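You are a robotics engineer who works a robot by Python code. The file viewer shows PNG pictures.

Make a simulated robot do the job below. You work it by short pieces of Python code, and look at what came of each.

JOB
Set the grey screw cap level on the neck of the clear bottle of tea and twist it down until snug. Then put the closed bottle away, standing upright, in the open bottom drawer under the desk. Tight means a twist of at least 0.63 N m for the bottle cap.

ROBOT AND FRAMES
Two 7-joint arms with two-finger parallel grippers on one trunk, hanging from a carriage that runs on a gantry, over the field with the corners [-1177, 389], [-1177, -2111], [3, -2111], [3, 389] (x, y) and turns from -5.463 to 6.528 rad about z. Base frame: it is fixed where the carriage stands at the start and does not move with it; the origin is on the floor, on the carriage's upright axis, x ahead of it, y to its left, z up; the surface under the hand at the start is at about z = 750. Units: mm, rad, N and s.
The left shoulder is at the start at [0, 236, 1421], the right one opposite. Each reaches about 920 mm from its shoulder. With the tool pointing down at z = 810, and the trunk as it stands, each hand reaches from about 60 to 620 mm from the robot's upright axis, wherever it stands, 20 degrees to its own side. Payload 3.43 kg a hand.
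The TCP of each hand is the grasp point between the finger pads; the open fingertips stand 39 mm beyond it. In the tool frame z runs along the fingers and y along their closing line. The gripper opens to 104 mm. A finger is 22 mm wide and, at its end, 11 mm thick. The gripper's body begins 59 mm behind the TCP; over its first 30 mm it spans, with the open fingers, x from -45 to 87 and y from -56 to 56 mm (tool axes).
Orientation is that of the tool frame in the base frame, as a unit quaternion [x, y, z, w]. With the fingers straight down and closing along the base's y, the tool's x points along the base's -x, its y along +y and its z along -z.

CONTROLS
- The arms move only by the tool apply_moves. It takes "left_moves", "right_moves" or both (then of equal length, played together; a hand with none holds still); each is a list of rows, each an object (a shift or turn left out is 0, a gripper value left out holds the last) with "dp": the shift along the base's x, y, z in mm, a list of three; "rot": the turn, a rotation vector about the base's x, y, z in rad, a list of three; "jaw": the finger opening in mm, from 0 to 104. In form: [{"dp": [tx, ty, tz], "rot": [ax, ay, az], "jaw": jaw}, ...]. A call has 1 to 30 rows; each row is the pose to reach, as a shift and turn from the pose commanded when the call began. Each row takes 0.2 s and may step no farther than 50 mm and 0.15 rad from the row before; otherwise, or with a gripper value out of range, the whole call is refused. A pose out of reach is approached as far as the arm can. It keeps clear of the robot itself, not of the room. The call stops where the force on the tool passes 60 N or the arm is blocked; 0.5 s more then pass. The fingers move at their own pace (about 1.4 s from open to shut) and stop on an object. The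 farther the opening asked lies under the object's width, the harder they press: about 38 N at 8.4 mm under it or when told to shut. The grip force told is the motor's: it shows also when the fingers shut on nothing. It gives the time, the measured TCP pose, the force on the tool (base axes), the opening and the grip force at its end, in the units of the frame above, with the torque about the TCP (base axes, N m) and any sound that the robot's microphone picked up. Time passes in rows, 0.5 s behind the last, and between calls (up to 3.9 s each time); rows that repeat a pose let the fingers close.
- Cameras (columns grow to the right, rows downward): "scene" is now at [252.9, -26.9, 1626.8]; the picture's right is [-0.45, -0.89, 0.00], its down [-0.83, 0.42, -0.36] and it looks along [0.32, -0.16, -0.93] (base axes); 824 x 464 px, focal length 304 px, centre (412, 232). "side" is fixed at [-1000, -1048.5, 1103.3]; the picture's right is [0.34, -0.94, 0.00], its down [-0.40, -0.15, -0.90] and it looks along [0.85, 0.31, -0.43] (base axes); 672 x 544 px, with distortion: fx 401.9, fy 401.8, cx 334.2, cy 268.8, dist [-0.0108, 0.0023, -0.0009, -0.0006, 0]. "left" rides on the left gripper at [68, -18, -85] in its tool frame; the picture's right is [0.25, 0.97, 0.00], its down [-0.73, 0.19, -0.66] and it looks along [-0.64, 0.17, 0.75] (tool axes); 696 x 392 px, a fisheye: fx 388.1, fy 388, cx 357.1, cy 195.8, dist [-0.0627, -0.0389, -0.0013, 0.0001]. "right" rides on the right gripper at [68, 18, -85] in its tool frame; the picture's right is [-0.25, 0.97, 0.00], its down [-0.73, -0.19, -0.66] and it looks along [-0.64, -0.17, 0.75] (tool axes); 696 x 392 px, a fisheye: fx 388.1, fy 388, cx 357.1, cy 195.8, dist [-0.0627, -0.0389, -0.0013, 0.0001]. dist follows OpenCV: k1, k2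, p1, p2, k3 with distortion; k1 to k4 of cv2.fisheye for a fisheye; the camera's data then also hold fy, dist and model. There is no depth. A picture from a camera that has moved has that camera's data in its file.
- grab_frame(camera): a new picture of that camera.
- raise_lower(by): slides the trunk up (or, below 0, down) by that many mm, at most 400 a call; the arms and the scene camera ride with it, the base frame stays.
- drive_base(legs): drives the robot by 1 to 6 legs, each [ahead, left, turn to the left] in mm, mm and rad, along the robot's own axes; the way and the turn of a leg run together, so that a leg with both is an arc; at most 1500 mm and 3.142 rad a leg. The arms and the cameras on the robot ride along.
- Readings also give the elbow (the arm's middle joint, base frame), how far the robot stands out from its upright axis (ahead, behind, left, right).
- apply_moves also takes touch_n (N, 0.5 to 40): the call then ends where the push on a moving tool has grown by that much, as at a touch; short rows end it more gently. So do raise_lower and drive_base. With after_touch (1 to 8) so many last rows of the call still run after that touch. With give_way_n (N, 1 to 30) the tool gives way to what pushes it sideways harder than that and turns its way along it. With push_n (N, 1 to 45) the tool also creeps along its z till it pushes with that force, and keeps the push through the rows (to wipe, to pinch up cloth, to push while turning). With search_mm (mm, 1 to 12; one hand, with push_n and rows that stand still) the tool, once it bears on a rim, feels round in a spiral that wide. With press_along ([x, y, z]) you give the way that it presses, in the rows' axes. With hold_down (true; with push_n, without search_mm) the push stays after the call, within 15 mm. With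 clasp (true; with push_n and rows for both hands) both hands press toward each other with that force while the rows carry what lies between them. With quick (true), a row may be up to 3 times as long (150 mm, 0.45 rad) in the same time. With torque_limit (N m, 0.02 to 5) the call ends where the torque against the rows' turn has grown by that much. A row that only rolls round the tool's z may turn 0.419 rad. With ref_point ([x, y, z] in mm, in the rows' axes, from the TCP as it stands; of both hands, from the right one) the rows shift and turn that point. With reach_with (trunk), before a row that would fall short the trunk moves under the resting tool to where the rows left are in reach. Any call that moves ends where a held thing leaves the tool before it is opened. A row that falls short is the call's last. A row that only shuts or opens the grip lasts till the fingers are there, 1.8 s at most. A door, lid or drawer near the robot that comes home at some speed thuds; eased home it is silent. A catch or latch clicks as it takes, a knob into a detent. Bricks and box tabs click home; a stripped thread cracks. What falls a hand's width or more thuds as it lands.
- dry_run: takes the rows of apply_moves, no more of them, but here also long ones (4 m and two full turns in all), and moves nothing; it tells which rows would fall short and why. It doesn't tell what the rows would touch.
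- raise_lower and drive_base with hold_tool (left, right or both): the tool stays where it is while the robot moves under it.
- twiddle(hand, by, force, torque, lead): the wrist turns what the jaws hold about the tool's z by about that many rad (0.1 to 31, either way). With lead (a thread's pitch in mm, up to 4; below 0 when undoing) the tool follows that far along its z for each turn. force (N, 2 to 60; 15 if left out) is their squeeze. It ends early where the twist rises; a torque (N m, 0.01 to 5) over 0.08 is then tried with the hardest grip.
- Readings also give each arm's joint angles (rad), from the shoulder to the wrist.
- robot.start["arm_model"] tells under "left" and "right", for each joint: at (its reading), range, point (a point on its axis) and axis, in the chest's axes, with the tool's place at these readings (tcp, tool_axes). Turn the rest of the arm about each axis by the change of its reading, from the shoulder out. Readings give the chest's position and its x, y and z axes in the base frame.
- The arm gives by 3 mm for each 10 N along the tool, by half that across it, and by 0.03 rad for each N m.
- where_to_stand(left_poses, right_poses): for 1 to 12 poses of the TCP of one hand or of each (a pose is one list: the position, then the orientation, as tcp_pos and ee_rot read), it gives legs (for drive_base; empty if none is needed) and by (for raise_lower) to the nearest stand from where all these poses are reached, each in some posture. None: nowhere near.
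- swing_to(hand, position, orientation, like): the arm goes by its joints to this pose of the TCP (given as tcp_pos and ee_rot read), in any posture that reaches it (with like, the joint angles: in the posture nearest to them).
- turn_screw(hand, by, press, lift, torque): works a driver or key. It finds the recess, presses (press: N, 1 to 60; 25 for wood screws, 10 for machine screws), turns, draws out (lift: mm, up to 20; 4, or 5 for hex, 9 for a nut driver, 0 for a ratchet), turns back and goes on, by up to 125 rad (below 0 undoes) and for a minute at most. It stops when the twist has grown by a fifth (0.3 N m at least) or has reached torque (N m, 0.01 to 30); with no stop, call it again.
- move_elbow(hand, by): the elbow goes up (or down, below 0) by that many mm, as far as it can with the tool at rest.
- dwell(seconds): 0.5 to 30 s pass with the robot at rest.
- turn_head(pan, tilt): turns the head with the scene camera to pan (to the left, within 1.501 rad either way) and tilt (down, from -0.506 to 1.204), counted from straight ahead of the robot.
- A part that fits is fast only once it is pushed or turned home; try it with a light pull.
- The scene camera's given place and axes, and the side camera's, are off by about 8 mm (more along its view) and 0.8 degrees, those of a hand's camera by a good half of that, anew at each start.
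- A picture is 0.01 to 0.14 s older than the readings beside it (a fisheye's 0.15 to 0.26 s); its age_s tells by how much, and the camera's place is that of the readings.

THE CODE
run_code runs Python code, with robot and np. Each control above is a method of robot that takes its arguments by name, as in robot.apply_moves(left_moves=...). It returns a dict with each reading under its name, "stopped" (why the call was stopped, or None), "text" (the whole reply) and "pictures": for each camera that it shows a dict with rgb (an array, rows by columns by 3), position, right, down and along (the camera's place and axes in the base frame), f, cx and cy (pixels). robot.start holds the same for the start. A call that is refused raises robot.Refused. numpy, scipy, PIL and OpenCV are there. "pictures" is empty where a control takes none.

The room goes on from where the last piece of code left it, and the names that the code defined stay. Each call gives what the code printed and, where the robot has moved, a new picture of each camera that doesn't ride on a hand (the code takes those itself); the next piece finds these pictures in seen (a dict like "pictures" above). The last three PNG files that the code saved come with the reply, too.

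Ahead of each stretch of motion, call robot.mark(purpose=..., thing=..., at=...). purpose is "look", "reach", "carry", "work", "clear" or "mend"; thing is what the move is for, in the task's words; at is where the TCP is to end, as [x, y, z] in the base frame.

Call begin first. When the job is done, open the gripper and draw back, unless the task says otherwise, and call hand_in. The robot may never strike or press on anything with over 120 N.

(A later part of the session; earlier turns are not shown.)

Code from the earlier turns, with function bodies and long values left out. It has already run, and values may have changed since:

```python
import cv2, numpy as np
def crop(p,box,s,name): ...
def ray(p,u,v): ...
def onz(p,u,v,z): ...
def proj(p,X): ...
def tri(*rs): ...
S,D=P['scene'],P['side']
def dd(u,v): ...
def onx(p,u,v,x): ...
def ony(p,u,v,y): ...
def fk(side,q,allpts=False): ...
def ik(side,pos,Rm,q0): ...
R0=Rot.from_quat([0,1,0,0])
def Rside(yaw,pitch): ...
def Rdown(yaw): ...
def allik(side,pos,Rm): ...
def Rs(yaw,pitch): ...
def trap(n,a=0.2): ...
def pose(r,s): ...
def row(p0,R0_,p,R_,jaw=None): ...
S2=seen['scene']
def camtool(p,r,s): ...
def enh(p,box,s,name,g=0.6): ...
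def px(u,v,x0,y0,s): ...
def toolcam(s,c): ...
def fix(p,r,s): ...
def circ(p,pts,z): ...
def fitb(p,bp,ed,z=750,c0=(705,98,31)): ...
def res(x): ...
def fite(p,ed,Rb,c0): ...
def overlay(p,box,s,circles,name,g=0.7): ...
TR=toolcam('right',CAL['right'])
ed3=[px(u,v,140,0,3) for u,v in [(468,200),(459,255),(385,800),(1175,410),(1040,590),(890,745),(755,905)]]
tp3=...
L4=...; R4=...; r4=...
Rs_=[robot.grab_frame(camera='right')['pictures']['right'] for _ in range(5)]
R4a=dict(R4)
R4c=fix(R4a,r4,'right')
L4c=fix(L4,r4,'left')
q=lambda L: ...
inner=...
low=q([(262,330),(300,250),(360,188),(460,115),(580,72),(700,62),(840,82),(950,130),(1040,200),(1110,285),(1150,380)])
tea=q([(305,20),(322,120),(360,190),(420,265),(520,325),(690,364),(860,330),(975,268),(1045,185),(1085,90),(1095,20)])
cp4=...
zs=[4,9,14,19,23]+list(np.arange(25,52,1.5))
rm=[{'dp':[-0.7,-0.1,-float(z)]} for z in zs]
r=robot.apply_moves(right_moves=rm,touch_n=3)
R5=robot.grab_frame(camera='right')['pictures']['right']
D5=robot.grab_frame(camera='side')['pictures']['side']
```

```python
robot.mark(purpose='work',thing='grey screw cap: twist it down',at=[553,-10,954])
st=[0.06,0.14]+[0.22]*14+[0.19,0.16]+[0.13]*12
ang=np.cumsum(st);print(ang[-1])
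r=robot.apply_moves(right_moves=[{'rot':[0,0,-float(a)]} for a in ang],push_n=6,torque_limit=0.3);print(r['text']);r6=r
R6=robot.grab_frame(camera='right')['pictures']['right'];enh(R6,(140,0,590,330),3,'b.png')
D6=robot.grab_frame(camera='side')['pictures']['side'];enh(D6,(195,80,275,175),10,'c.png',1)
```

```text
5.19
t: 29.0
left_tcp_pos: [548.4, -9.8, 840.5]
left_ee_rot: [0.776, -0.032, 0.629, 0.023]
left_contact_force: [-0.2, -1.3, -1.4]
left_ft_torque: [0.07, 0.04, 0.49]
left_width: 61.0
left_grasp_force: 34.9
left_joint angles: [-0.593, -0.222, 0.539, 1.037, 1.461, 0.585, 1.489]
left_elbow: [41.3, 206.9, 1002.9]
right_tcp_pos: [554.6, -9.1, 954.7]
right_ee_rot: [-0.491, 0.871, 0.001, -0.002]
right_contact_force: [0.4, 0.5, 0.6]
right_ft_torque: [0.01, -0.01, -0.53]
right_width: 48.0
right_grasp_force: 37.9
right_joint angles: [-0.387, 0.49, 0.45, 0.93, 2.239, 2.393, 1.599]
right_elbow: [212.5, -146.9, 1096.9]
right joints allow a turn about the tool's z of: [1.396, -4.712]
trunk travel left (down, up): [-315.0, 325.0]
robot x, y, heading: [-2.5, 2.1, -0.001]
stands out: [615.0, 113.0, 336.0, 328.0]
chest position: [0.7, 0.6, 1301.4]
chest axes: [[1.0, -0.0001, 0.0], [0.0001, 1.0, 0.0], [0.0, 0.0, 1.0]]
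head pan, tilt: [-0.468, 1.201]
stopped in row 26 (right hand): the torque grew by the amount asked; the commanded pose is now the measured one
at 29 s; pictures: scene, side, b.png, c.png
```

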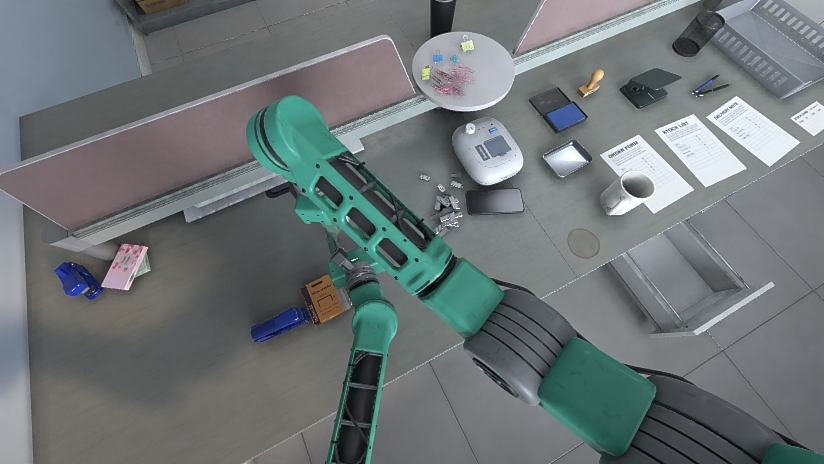

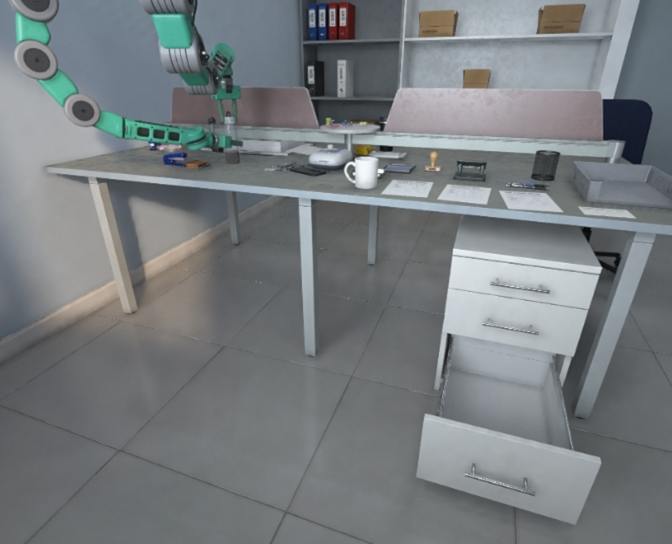

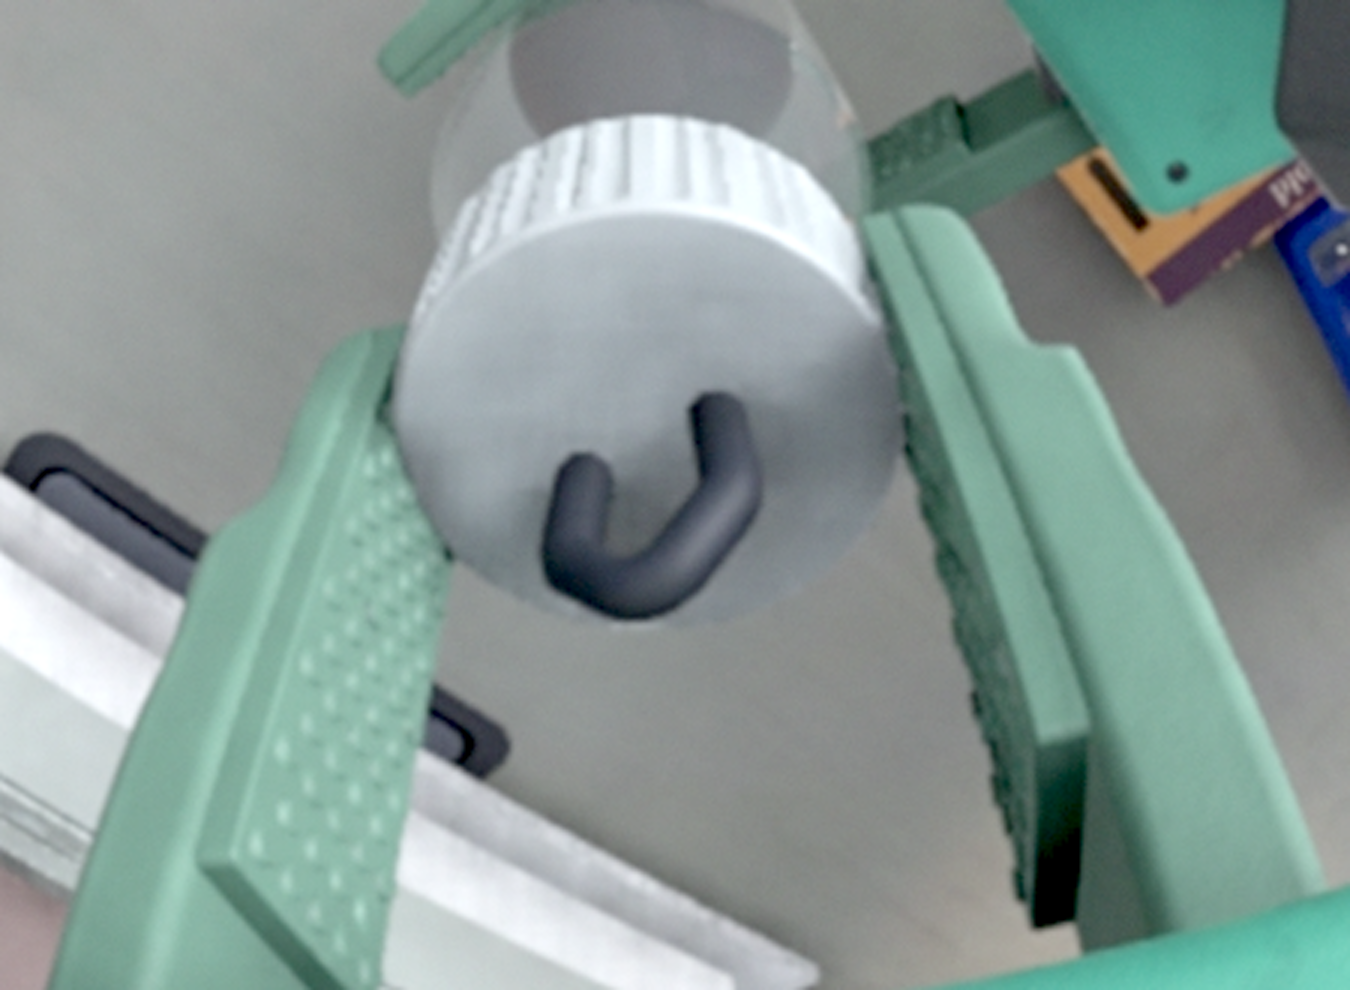

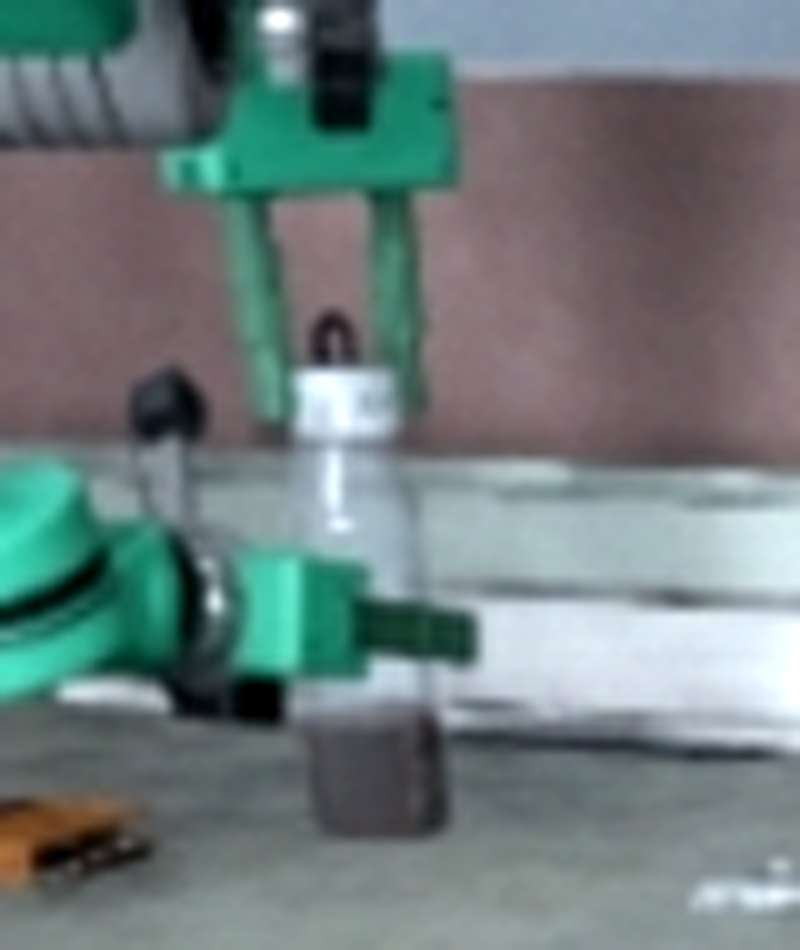

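```python
robot.mark(purpose='work',thing='grey screw cap: tighten it',at=[554,-9,954])
r=robot.apply_moves(right_moves=[{'rot':[0,0,-0.025*(i+1)]} for i in range(18)],torque_limit=0.3);print(r['text']);r7=r
R7=robot.grab_frame(camera='right')['pictures']['right'];enh(R7,(140,0,590,330),3,'b.png')
```

```text
t: 30.1
left_tcp_pos: [548.0, -10.1, 840.5]
left_ee_rot: [0.776, -0.039, 0.629, 0.03]
left_contact_force: [-0.3, 1.2, -0.2]
left_ft_torque: [0.03, 0.03, 0.25]
left_width: 61.0
left_grasp_force: 35.4
left_joint angles: [-0.585, -0.23, 0.541, 1.044, 1.468, 0.55, 1.494]
left_elbow: [41.4, 209.4, 1004.3]
right_tcp_pos: [554.3, -9.4, 954.7]
right_ee_rot: [-0.477, 0.879, 0.0, -0.002]
right_contact_force: [0.4, 1.0, 0.1]
right_ft_torque: [0.01, 0.04, -0.24]
right_width: 48.0
right_grasp_force: 38.1
right_joint angles: [-0.387, 0.49, 0.447, 0.934, 2.236, 2.396, 1.63]
right_elbow: [212.7, -149.8, 1094.5]
right joints allow a turn about the tool's z of: [1.396, -4.887]
trunk travel left (down, up): [-315.0, 325.0]
robot x, y, heading: [-2.6, 2.1, -0.001]
stands out: [615.0, 114.0, 336.0, 328.0]
chest position: [0.6, 0.6, 1301.5]
chest axes: [[1.0, 0.0, 0.0], [0.0, 1.0, 0.0], [0.0, 0.0, 1.0]]
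head pan, tilt: [-0.468, 1.201]
stopped in row 4 (right hand): the torque grew by the amount asked; the commanded pose is now the measured one
at 30 s; pictures: scene, side, b.png
```

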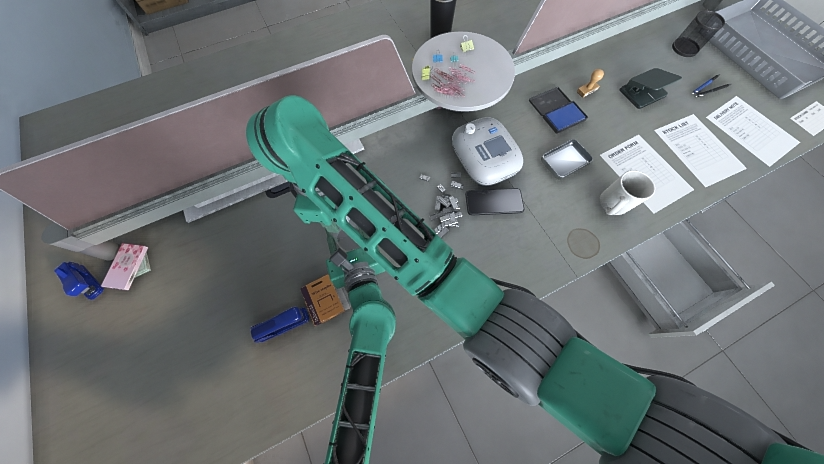

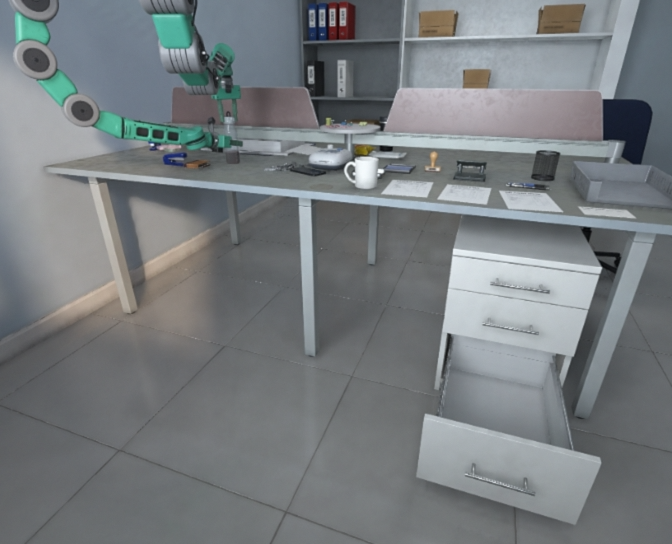

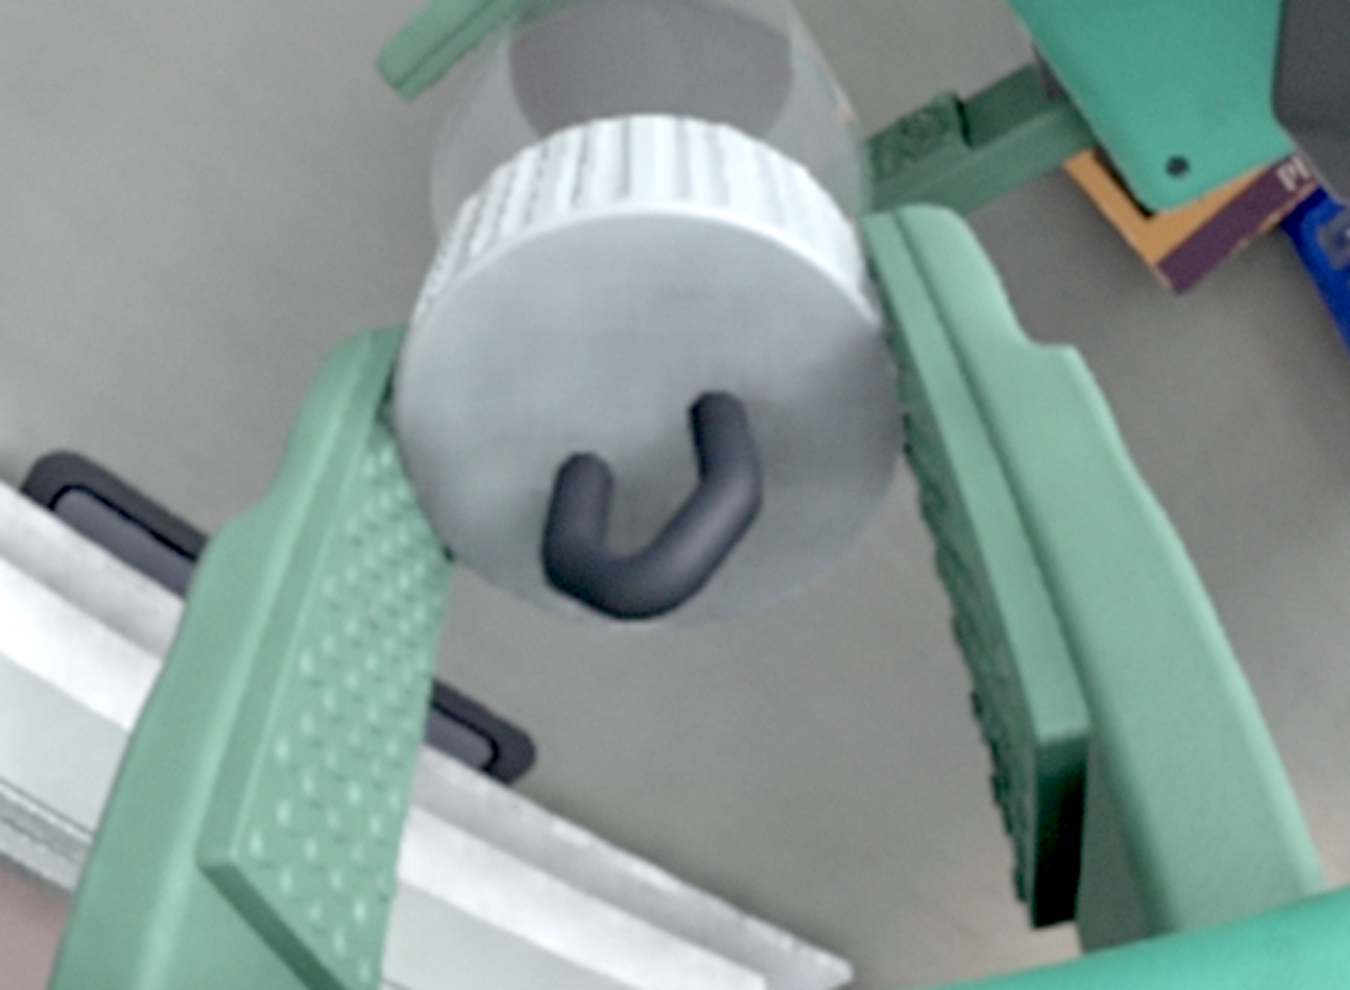

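```python
r=robot.dwell(seconds=0.5);t0=-(r['right_ft_torque'][2]-r['left_ft_torque'][2])/2;print(r['right_ft_torque'],r['left_ft_torque'],r['right_ee_rot'],r['left_ee_rot'],t0)
r=robot.apply_moves(right_moves=[{'rot':[0,0,-0.03*(i+1)]} for i in range(20)],torque_limit=float(0.85-t0));print(r['text']);r7=r
R7=robot.grab_frame(camera='right')['pictures']['right'];enh(R7,(140,0,590,330),3,'b.png')
```

```text
[-0.01, -0.01, -0.25] [0.01, 0.02, 0.26] [-0.477, 0.879, 0.0, -0.002] [0.776, -0.04, 0.628, 0.031] 0.255
t: 31.9
left_tcp_pos: [547.9, -10.2, 840.5]
left_ee_rot: [0.776, -0.046, 0.628, 0.036]
left_contact_force: [0.4, 1.1, -0.6]
left_ft_torque: [0.06, 0.01, 0.21]
left_width: 61.0
left_grasp_force: 34.9
left_joint angles: [-0.574, -0.239, 0.543, 1.051, 1.477, 0.515, 1.499]
left_elbow: [38.4, 210.6, 999.3]
right_tcp_pos: [554.3, -9.4, 954.7]
right_ee_rot: [-0.454, 0.891, 0.001, -0.003]
right_contact_force: [-1.0, 0.6, -0.9]
right_ft_torque: [0.01, 0.0, -0.2]
right_width: 48.0
right_grasp_force: 38.2
right_joint angles: [-0.387, 0.494, 0.44, 0.937, 2.232, 2.4, 1.677]
right_elbow: [212.2, -147.8, 1091.3]
right joints allow a turn about the tool's z of: [1.396, -4.887]
trunk travel left (down, up): [-315.0, 325.0]
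robot x, y, heading: [-2.5, 2.1, -0.001]
stands out: [615.0, 115.0, 336.0, 328.0]
chest position: [0.6, 0.7, 1301.5]
chest axes: [[1.0, 0.0, 0.0], [0.0, 1.0, 0.0001], [0.0, -0.0001, 1.0]]
head pan, tilt: [-0.468, 1.201]
stopped in row 4 (right hand): the torque grew by the amount asked; the commanded pose is now the measured one
at 32 s; pictures: scene, side, b.png
```

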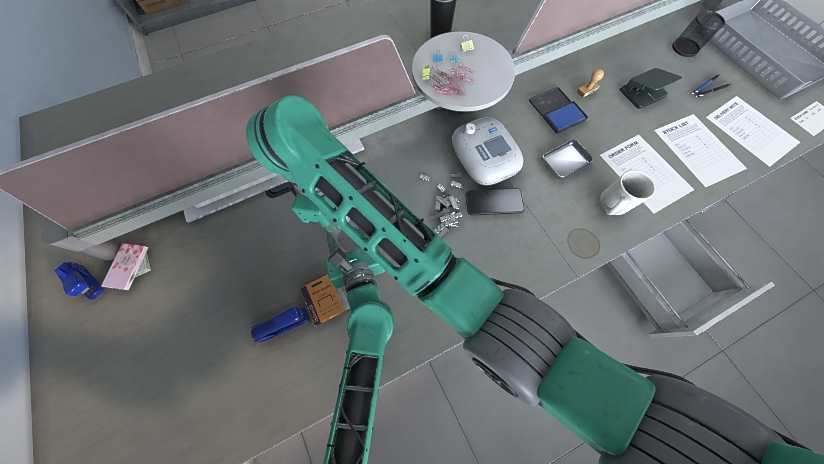

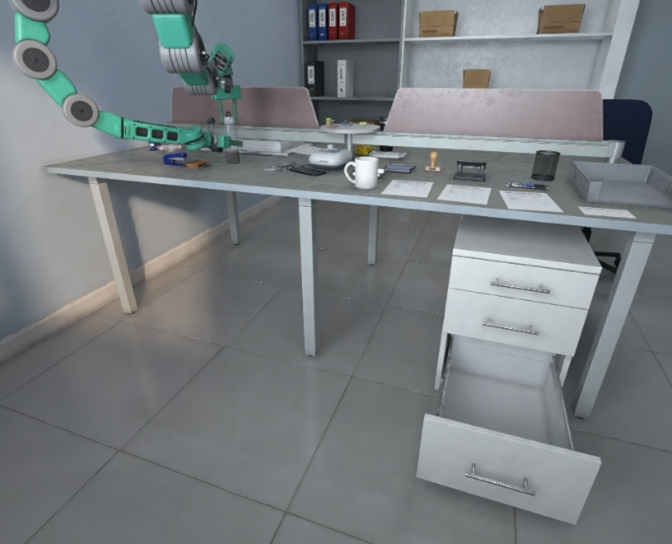

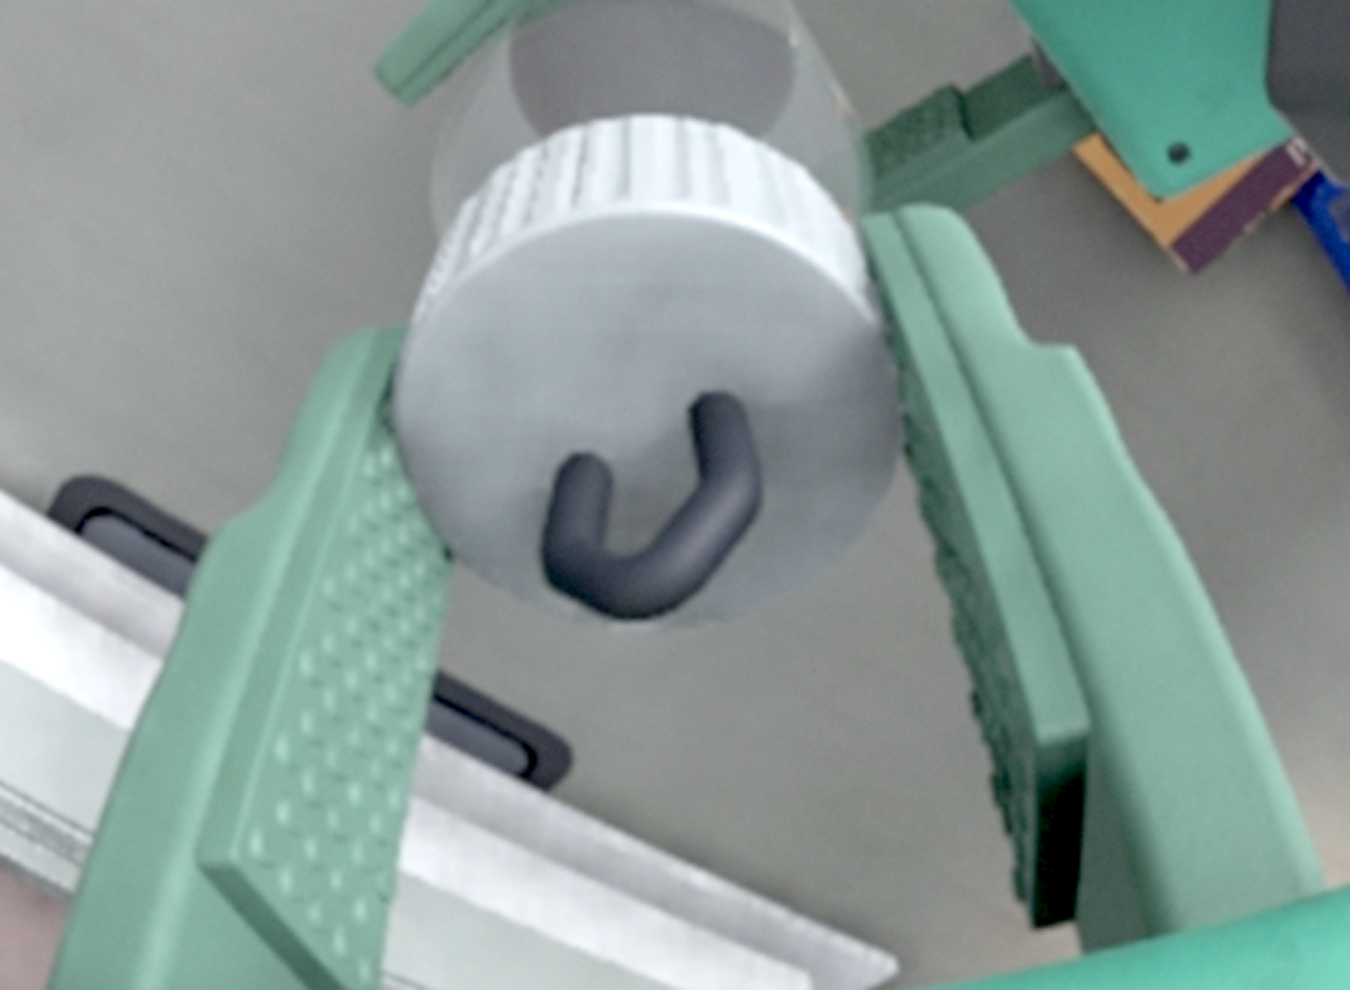

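```python
r=robot.apply_moves(right_moves=[{'rot':[0,0,-0.021]},{'rot':[0,0,-0.042]}]);print(r['text']);r8=r
S8=robot.grab_frame(camera='scene')['pictures']['scene']
enh(S2,(590,200,790,350),6,'a.png',1)
for z in (250,270,290):
    print(z,onz(S2,694,333,z),onz(S2,772,283,z),onz(S2,660,333,z))
```

```text
t: 32.5
left_tcp_pos: [547.9, -10.3, 840.6]
left_ee_rot: [0.775, -0.054, 0.628, 0.043]
left_contact_force: [1.5, 0.7, 0.0]
left_ft_torque: [0.0, -0.06, -0.37]
left_width: 61.0
left_grasp_force: 35.3
left_joint angles: [-0.567, -0.244, 0.545, 1.056, 1.482, 0.485, 1.504]
left_elbow: [35.9, 211.7, 1002.4]
right_tcp_pos: [554.4, -9.5, 954.7]
right_ee_rot: [-0.445, 0.896, 0.0, -0.002]
right_contact_force: [0.5, -0.9, -0.3]
right_ft_torque: [-0.07, -0.01, 0.34]
right_width: 48.0
right_grasp_force: 38.3
right_joint angles: [-0.387, 0.496, 0.436, 0.939, 2.231, 2.4, 1.696]
right_elbow: [212.2, -147.8, 1091.3]
right joints allow a turn about the tool's z of: [1.222, -4.887]
trunk travel left (down, up): [-315.0, 325.0]
robot x, y, heading: [-2.6, 2.1, -0.001]
stands out: [616.0, 116.0, 336.0, 328.0]
chest position: [0.6, 0.7, 1301.5]
chest axes: [[1.0, 0.0, 0.0], [0.0, 1.0, 0.0001], [0.0, -0.0001, 1.0]]
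head pan, tilt: [-0.468, 1.201]
250 [ -189.503 -1043.56    250.   ] [ -189.194 -1481.707   250.   ] [-129.359 -924.406  250.   ]
270 [ -182.462 -1027.378   270.   ] [ -182.158 -1458.553   270.   ] [-123.275 -910.121  270.   ]
290 [ -175.422 -1011.197   290.   ] [ -175.122 -1435.398   290.   ] [-117.192 -895.836  290.   ]
at 32 s; pictures: scene, side, a.png
```

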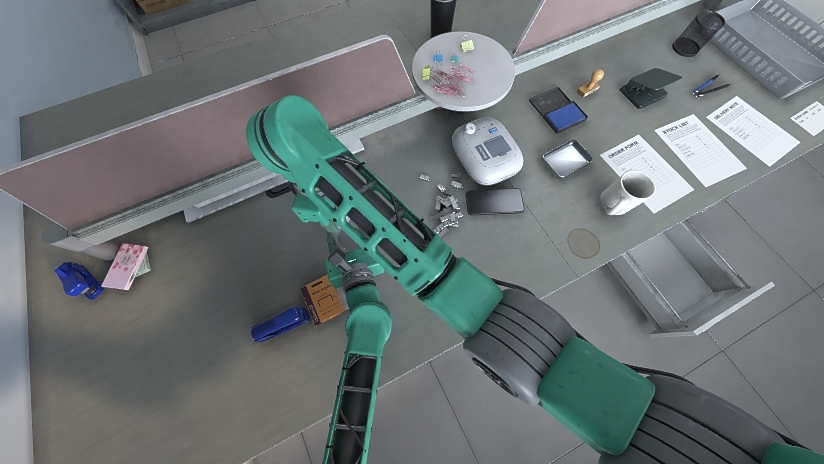

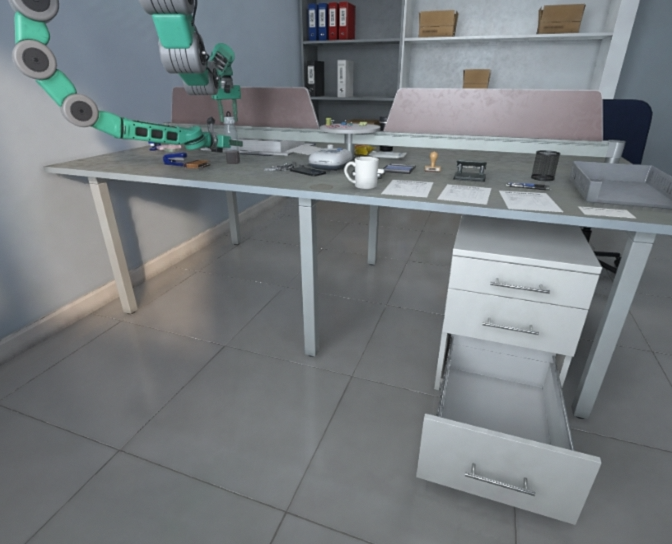

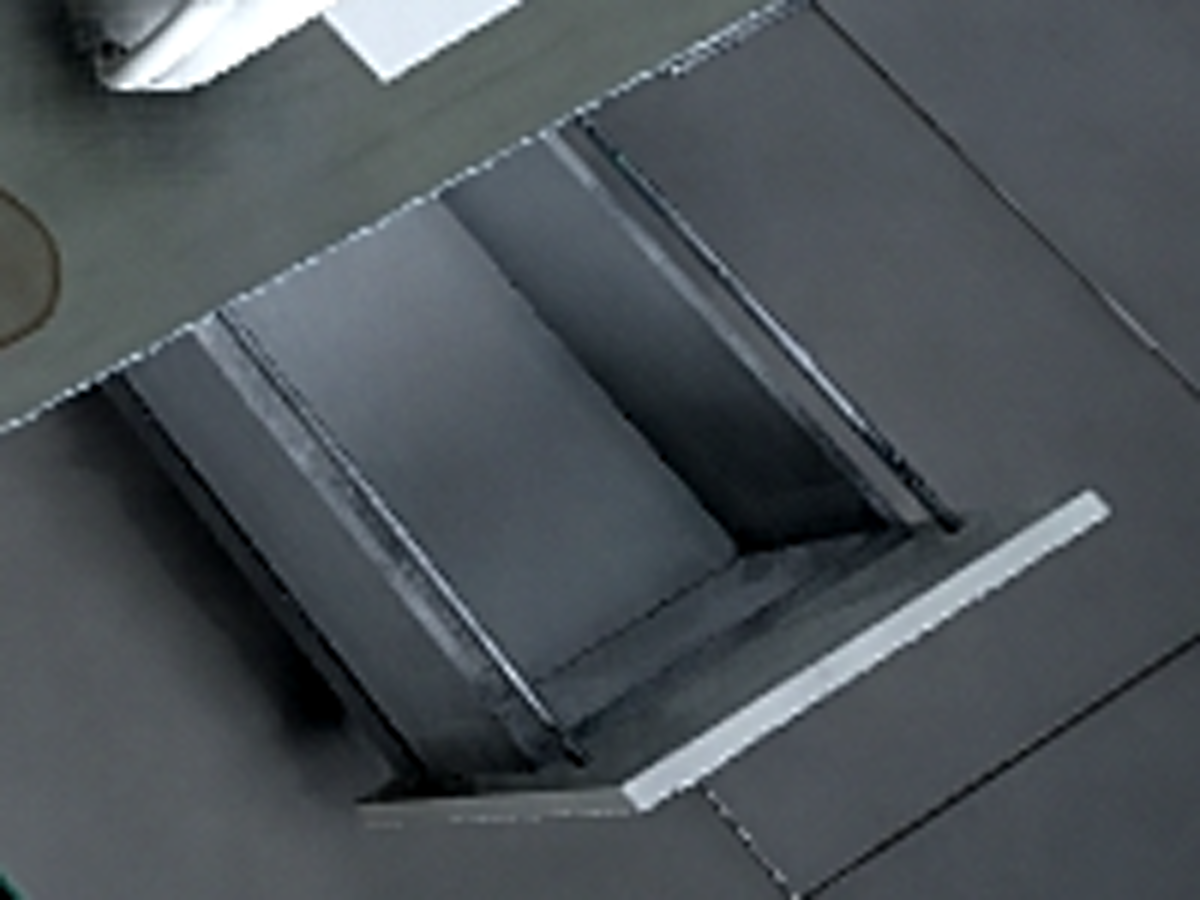

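```python
def tq(r): return (r['right_ft_torque'][2]-r['left_ft_torque'][2])/2
def yaws(r):
    a=(pose(r,'right')[1]*R0.inv()).as_rotvec()[2];z=pose(r,'left')[1].as_matrix()[:,2];b=np.arctan2(z[1],z[0]);return round(a,3),round(b,3),round(a-b,3)
print(yaws(r6),yaws(r7),yaws(r8))
t=tq(r8)
for i in range(4):
    a=0.04
    r=robot.apply_moves(right_moves=[{'rot':[0,0,-a/2]},{'rot':[0,0,-a]}]);t=tq(r)
    print(i,r['right_ft_torque'],r['left_ft_torque'],yaws(r),r['stopped'],[l for l in r['text'].split('\n') if 'sound' in l or 'heard' in l])
    if t>0.76:break
print(r['text']);r9=r
R9=robot.grab_frame(camera='right')['pictures']['right'];enh(R9,(140,0,590,330),3,'b.png')
```

```text
(np.float64(1.027), np.float64(-0.078), np.float64(1.104)) (np.float64(0.942), np.float64(-0.116), np.float64(1.059)) (np.float64(0.922), np.float64(-0.138), np.float64(1.06))
0 [-0.02, -0.03, 0.7] [-0.06, 0.07, -0.67] (np.float64(0.884), np.float64(-0.148), np.float64(1.032)) None []
1 [0.01, 0.03, 0.85] [0.02, 0.06, -0.89] (np.float64(0.834), np.float64(-0.154), np.float64(0.988)) None []
t: 33.8
left_tcp_pos: [549.3, -10.8, 839.4]
left_ee_rot: [0.775, -0.06, 0.627, 0.048]
left_contact_force: [1.2, -0.4, -1.0]
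left_ft_torque: [0.02, 0.06, -0.89]
left_width: 61.0
left_grasp_force: 35.9
left_joint angles: [-0.56, -0.25, 0.548, 1.058, 1.491, 0.461, 1.504]
left_elbow: [39.0, 213.3, 1001.5]
right_tcp_pos: [553.6, -9.4, 953.5]
right_ee_rot: [-0.405, 0.914, 0.002, -0.005]
right_contact_force: [-1.4, -0.1, -1.3]
right_ft_torque: [0.01, 0.03, 0.85]
right_width: 48.0
right_grasp_force: 38.4
right_joint angles: [-0.386, 0.503, 0.424, 0.946, 2.229, 2.405, 1.78]
right_elbow: [212.3, -147.3, 1095.6]
right joints allow a turn about the tool's z of: [1.222, -5.061]
trunk travel left (down, up): [-315.0, 325.0]
robot x, y, heading: [-2.5, 2.1, -0.001]
stands out: [617.0, 117.0, 336.0, 328.0]
chest position: [0.7, 0.7, 1301.5]
chest axes: [[1.0, 0.0, 0.0], [0.0, 1.0, 0.0001], [0.0, -0.0001, 1.0]]
head pan, tilt: [-0.468, 1.201]
at 34 s; pictures: scene, side, b.png
```

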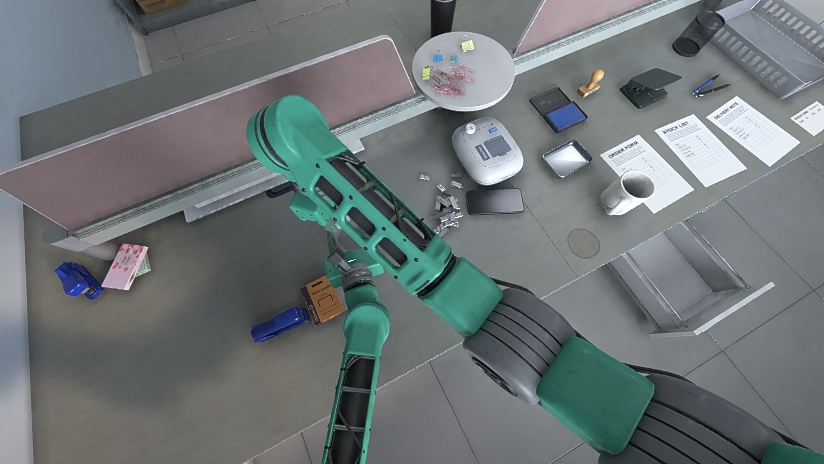

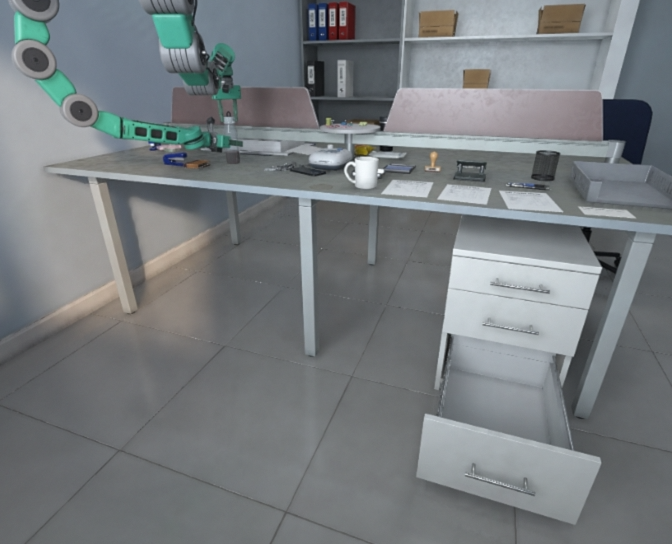

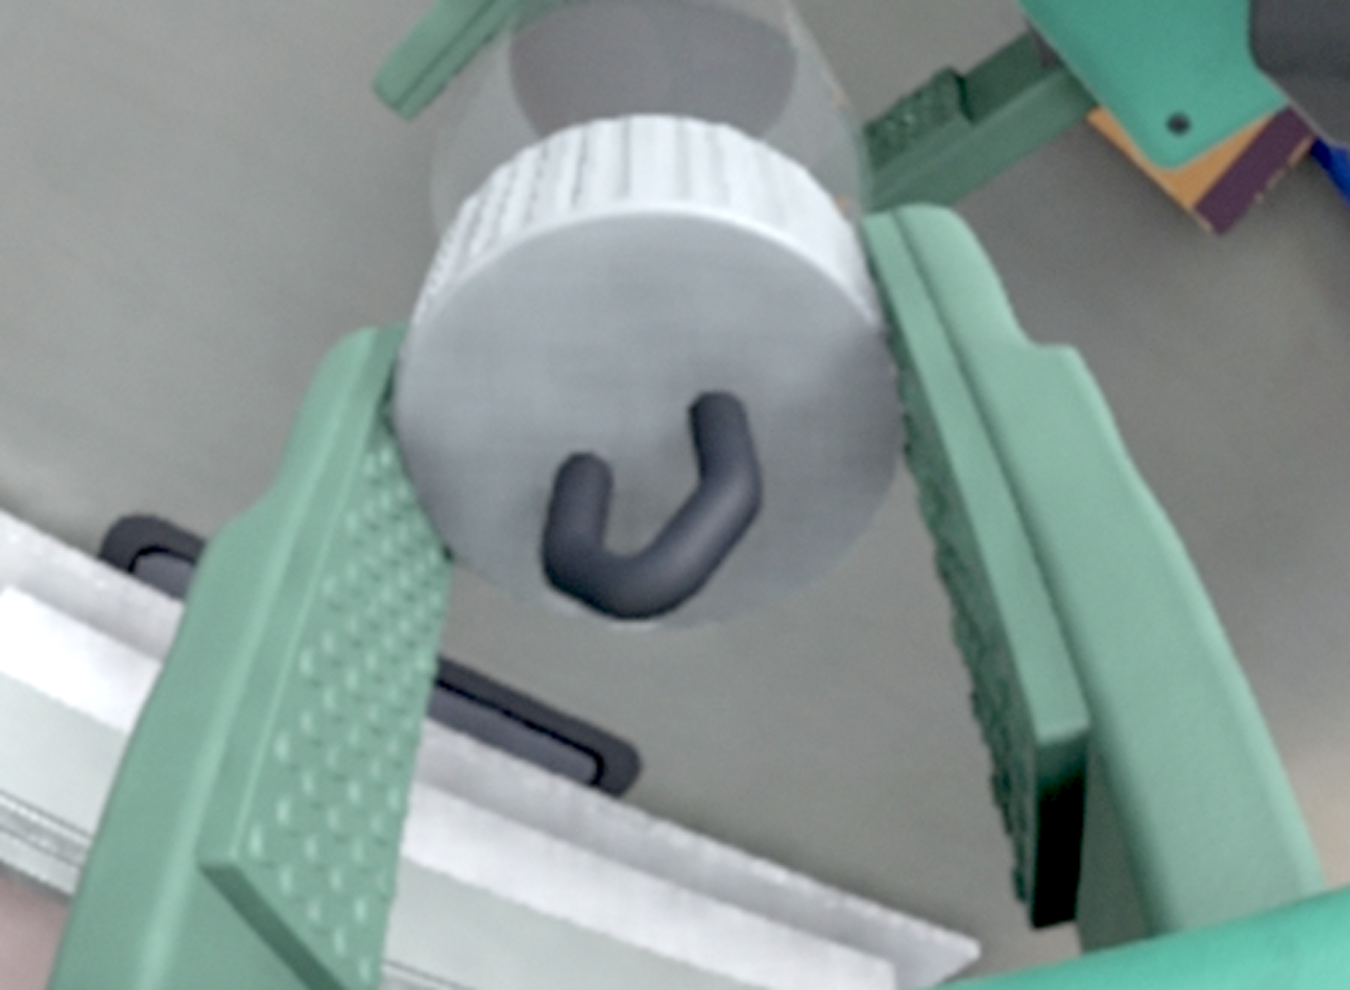

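```python
print('mug',onz(S2,612,203,750),onz(S2,638,185,850),onz(S2,612,212,790),onz(S2,622,211,830))
pl,Rl=pose(r9,'left');pr,Rr=pose(r9,'right')
from scipy.interpolate import CubicSpline
def bez(Pts,s):
    Pts=[np.array(p,float) for p in Pts]
    while len(Pts)>1:Pts=[a*(1-s)+b*s for a,b in zip(Pts,Pts[1:])]
    return Pts[0]
zl2=Rl.as_matrix()[:,2]
eL=np.array([430,230,930.]);eR=np.array([350,-215,1004.])
N=22
sl=np.r_[0,0,0,trap(15,0.3),np.ones(N-18)]
sr=np.r_[np.zeros(7),trap(N-7,0.35)]
lm=[];rm=[]
for a,b in zip(sl,sr):
    p=bez([pl,pl-150*zl2,pl-150*zl2+np.array([0,60,20]),eL],a)
    lm.append({'dp':(p-pl).tolist(),'rot':[0,0,float(0.45*a**1.5)],'jaw':100})
    p2=bez([pr,pr+[0,0,60],pr+[-60,-120,50],eR],b)
    rm.append({'dp':(p2-pr).tolist()})
    print(p.round(),p2.round())
d=robot.dry_run(left_moves=lm,right_moves=rm);print(d['text'])
```

```text
mug [ 342.751 -693.116  750.   ] [ 340.82  -695.044  850.   ] [ 317.571 -640.637  790.   ] [ 305.031 -630.064  830.   ]
[549. -11. 839.] [554.  -9. 954.]
[549. -11. 839.] [554.  -9. 954.]
[549. -11. 839.] [554.  -9. 954.]
[545. -10. 840.] [554.  -9. 954.]
[532.  -8. 843.] [554.  -9. 954.]
[512.  -3. 848.] [554.  -9. 954.]
[488.   4. 854.] [554.  -9. 954.]
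[463.  16. 862.] [554.  -9. 955.]
[444.  30. 870.] [553. -10. 960.]
[431.  48. 878.] [552. -12. 968.]
[422.  70. 886.] [549. -18. 977.]
[418.  95. 894.] [543. -29. 986.]
[417. 125. 903.] [531. -46. 994.]
[420. 158. 912.] [515. -68. 999.]
[423. 187. 919.] [ 495.  -93. 1002.]
[427. 210. 925.] [ 470. -120. 1004.]
[429. 225. 929.] [ 441. -148. 1004.]
[430. 230. 930.] [ 411. -173. 1004.]
[430. 230. 930.] [ 386. -192. 1004.]
[430. 230. 930.] [ 366. -205. 1004.]
[430. 230. 930.] [ 354. -212. 1004.]
[430. 230. 930.] [ 350. -215. 1004.]
every row is in reach
at 34 s; pictures: scene, side
```

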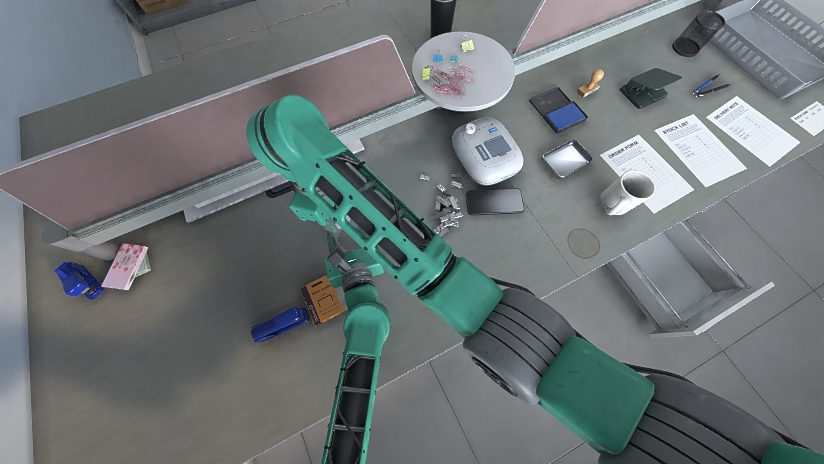

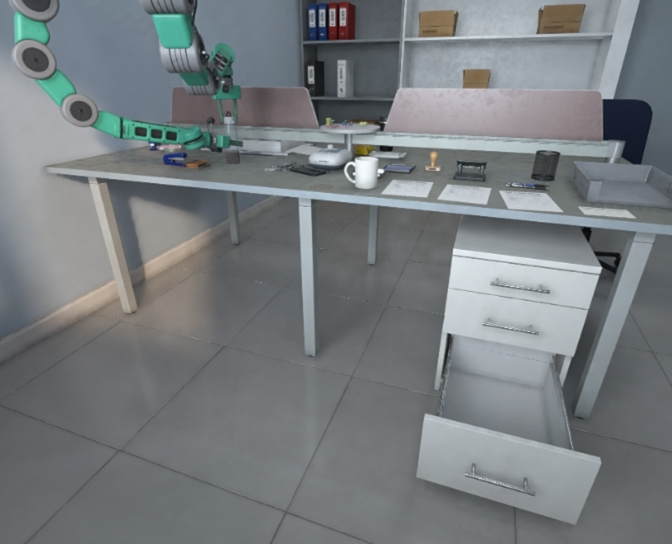

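```python
robot.mark(purpose='clear',thing='clear bottle of tea (left hand lets go)',at=eL.tolist())
r=robot.apply_moves(left_moves=[{'jaw':92}]);print(r['left_width'],r['right_ft_torque'])
if r['left_width']>80:
    robot.mark(purpose='carry',thing='closed bottle of tea',at=eR.tolist())
    for m in lm:m['jaw']=92
    r=robot.apply_moves(left_moves=lm[3:],right_moves=rm[3:]);print(r['text']);r10=r
    R10=robot.grab_frame(camera='right')['pictures']['right'];enh(R10,(140,0,590,330),2,'b.png')
```

```text
91.9 [0.0, 0.0, 0.0]
t: 39.0
left_tcp_pos: [430.2, 232.1, 931.6]
left_ee_rot: [0.768, 0.125, 0.62, -0.101]
left_contact_force: [-0.2, 0.3, -1.2]
left_ft_torque: [-0.01, 0.04, 0.01]
left_width: 91.9
left_grasp_force: 0.1
left_joint angles: [-0.295, -0.92, 0.675, 1.742, 1.649, 0.726, 1.208]
left_elbow: [-124.9, 272.0, 1038.3]
right_tcp_pos: [350.6, -215.1, 1006.7]
right_ee_rot: [-0.397, 0.918, 0.001, -0.002]
right_contact_force: [0.1, 0.6, -1.7]
right_ft_torque: [-0.06, -0.01, -0.01]
right_width: 48.0
right_grasp_force: 37.7
right_joint angles: [-0.059, -0.806, 1.374, 1.492, 1.829, 2.878, 1.072]
right_elbow: [-0.5, -236.0, 1078.2]
left joints allow a turn about the tool's z of: [4.363, -1.92]
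right joints allow a turn about the tool's z of: [1.92, -4.189]
trunk travel left (down, up): [-315.0, 325.0]
robot x, y, heading: [-2.5, 2.1, -0.001]
stands out: [485.0, 208.0, 344.0, 311.0]
chest position: [-1.2, 0.2, 1304.9]
chest axes: [[1.0, 0.0, 0.0], [0.0, 1.0, 0.0], [0.0, 0.0, 1.0]]
head pan, tilt: [-0.468, 1.201]
at 39 s; pictures: scene, side, b.png
```

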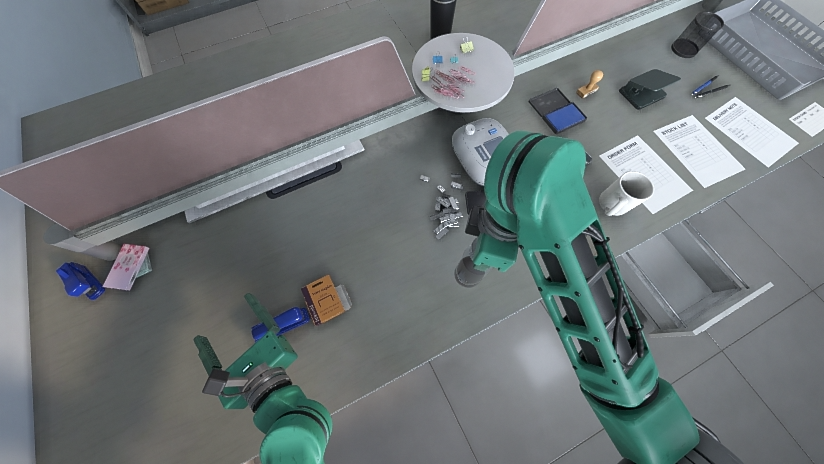

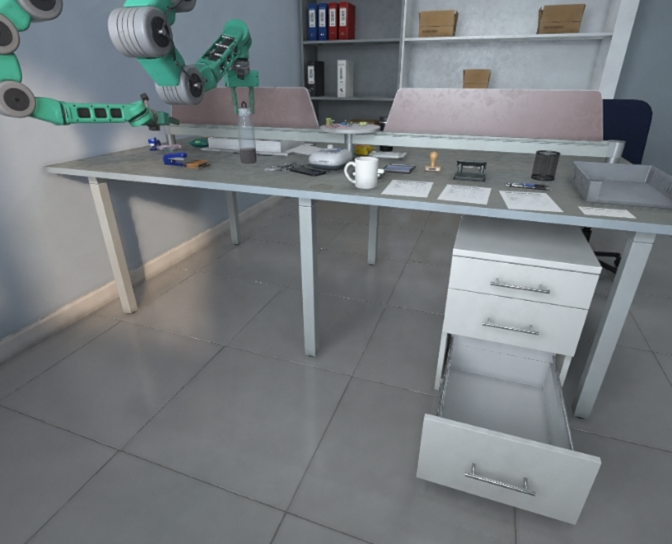

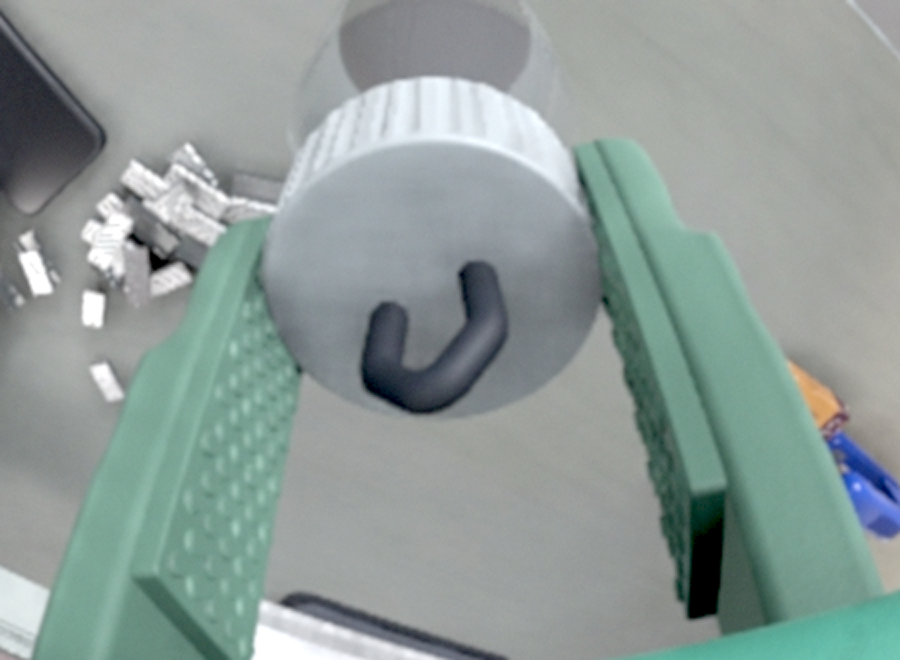

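```python
robot.mark(purpose='carry',thing='closed bottle of tea to the open bottom drawer',at=[15,-1225,1005])
r=robot.drive_base(legs=[[-335,-1010,0]]);print(r['text']);r11=r
R11=robot.grab_frame(camera='right')['pictures']['right'];L11=robot.grab_frame(camera='left')['pictures']['left']
crop(R11,(0,0,696,392),2,'a.png');crop(L11,(0,0,696,392),2,'b.png')
```

```text
t: 67.6
left_tcp_pos: [102.0, -792.4, 931.0]
left_ee_rot: [0.768, 0.126, 0.62, -0.102]
left_contact_force: [0.3, -0.9, 0.1]
left_ft_torque: [0.0, 0.0, 0.02]
left_width: 91.9
left_grasp_force: 0.1
left_joint angles: [-0.295, -0.918, 0.675, 1.74, 1.649, 0.726, 1.208]
left_elbow: [-454.1, -754.4, 1043.1]
right_tcp_pos: [24.2, -1239.9, 1006.5]
right_ee_rot: [-0.403, 0.915, 0.001, -0.002]
right_contact_force: [0.3, 0.0, -2.1]
right_ft_torque: [0.03, -0.01, 0.01]
right_width: 48.0
right_grasp_force: 38.3
right_joint angles: [-0.059, -0.806, 1.372, 1.494, 1.833, 2.875, 1.066]
right_elbow: [-324.3, -1263.9, 1077.0]
trunk travel left (down, up): [-319.0, 321.0]
robot x, y, heading: [-328.4, -1023.0, 0.004]
stands out: [485.0, 208.0, 344.0, 311.0]
chest position: [-325.8, -1027.2, 1305.2]
chest axes: [[1.0, 0.0046, 0.0], [-0.0046, 1.0, -0.0003], [0.0, 0.0003, 1.0]]
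head pan, tilt: [-0.468, 1.201]
at 68 s; pictures: scene, side, a.png, b.png
```

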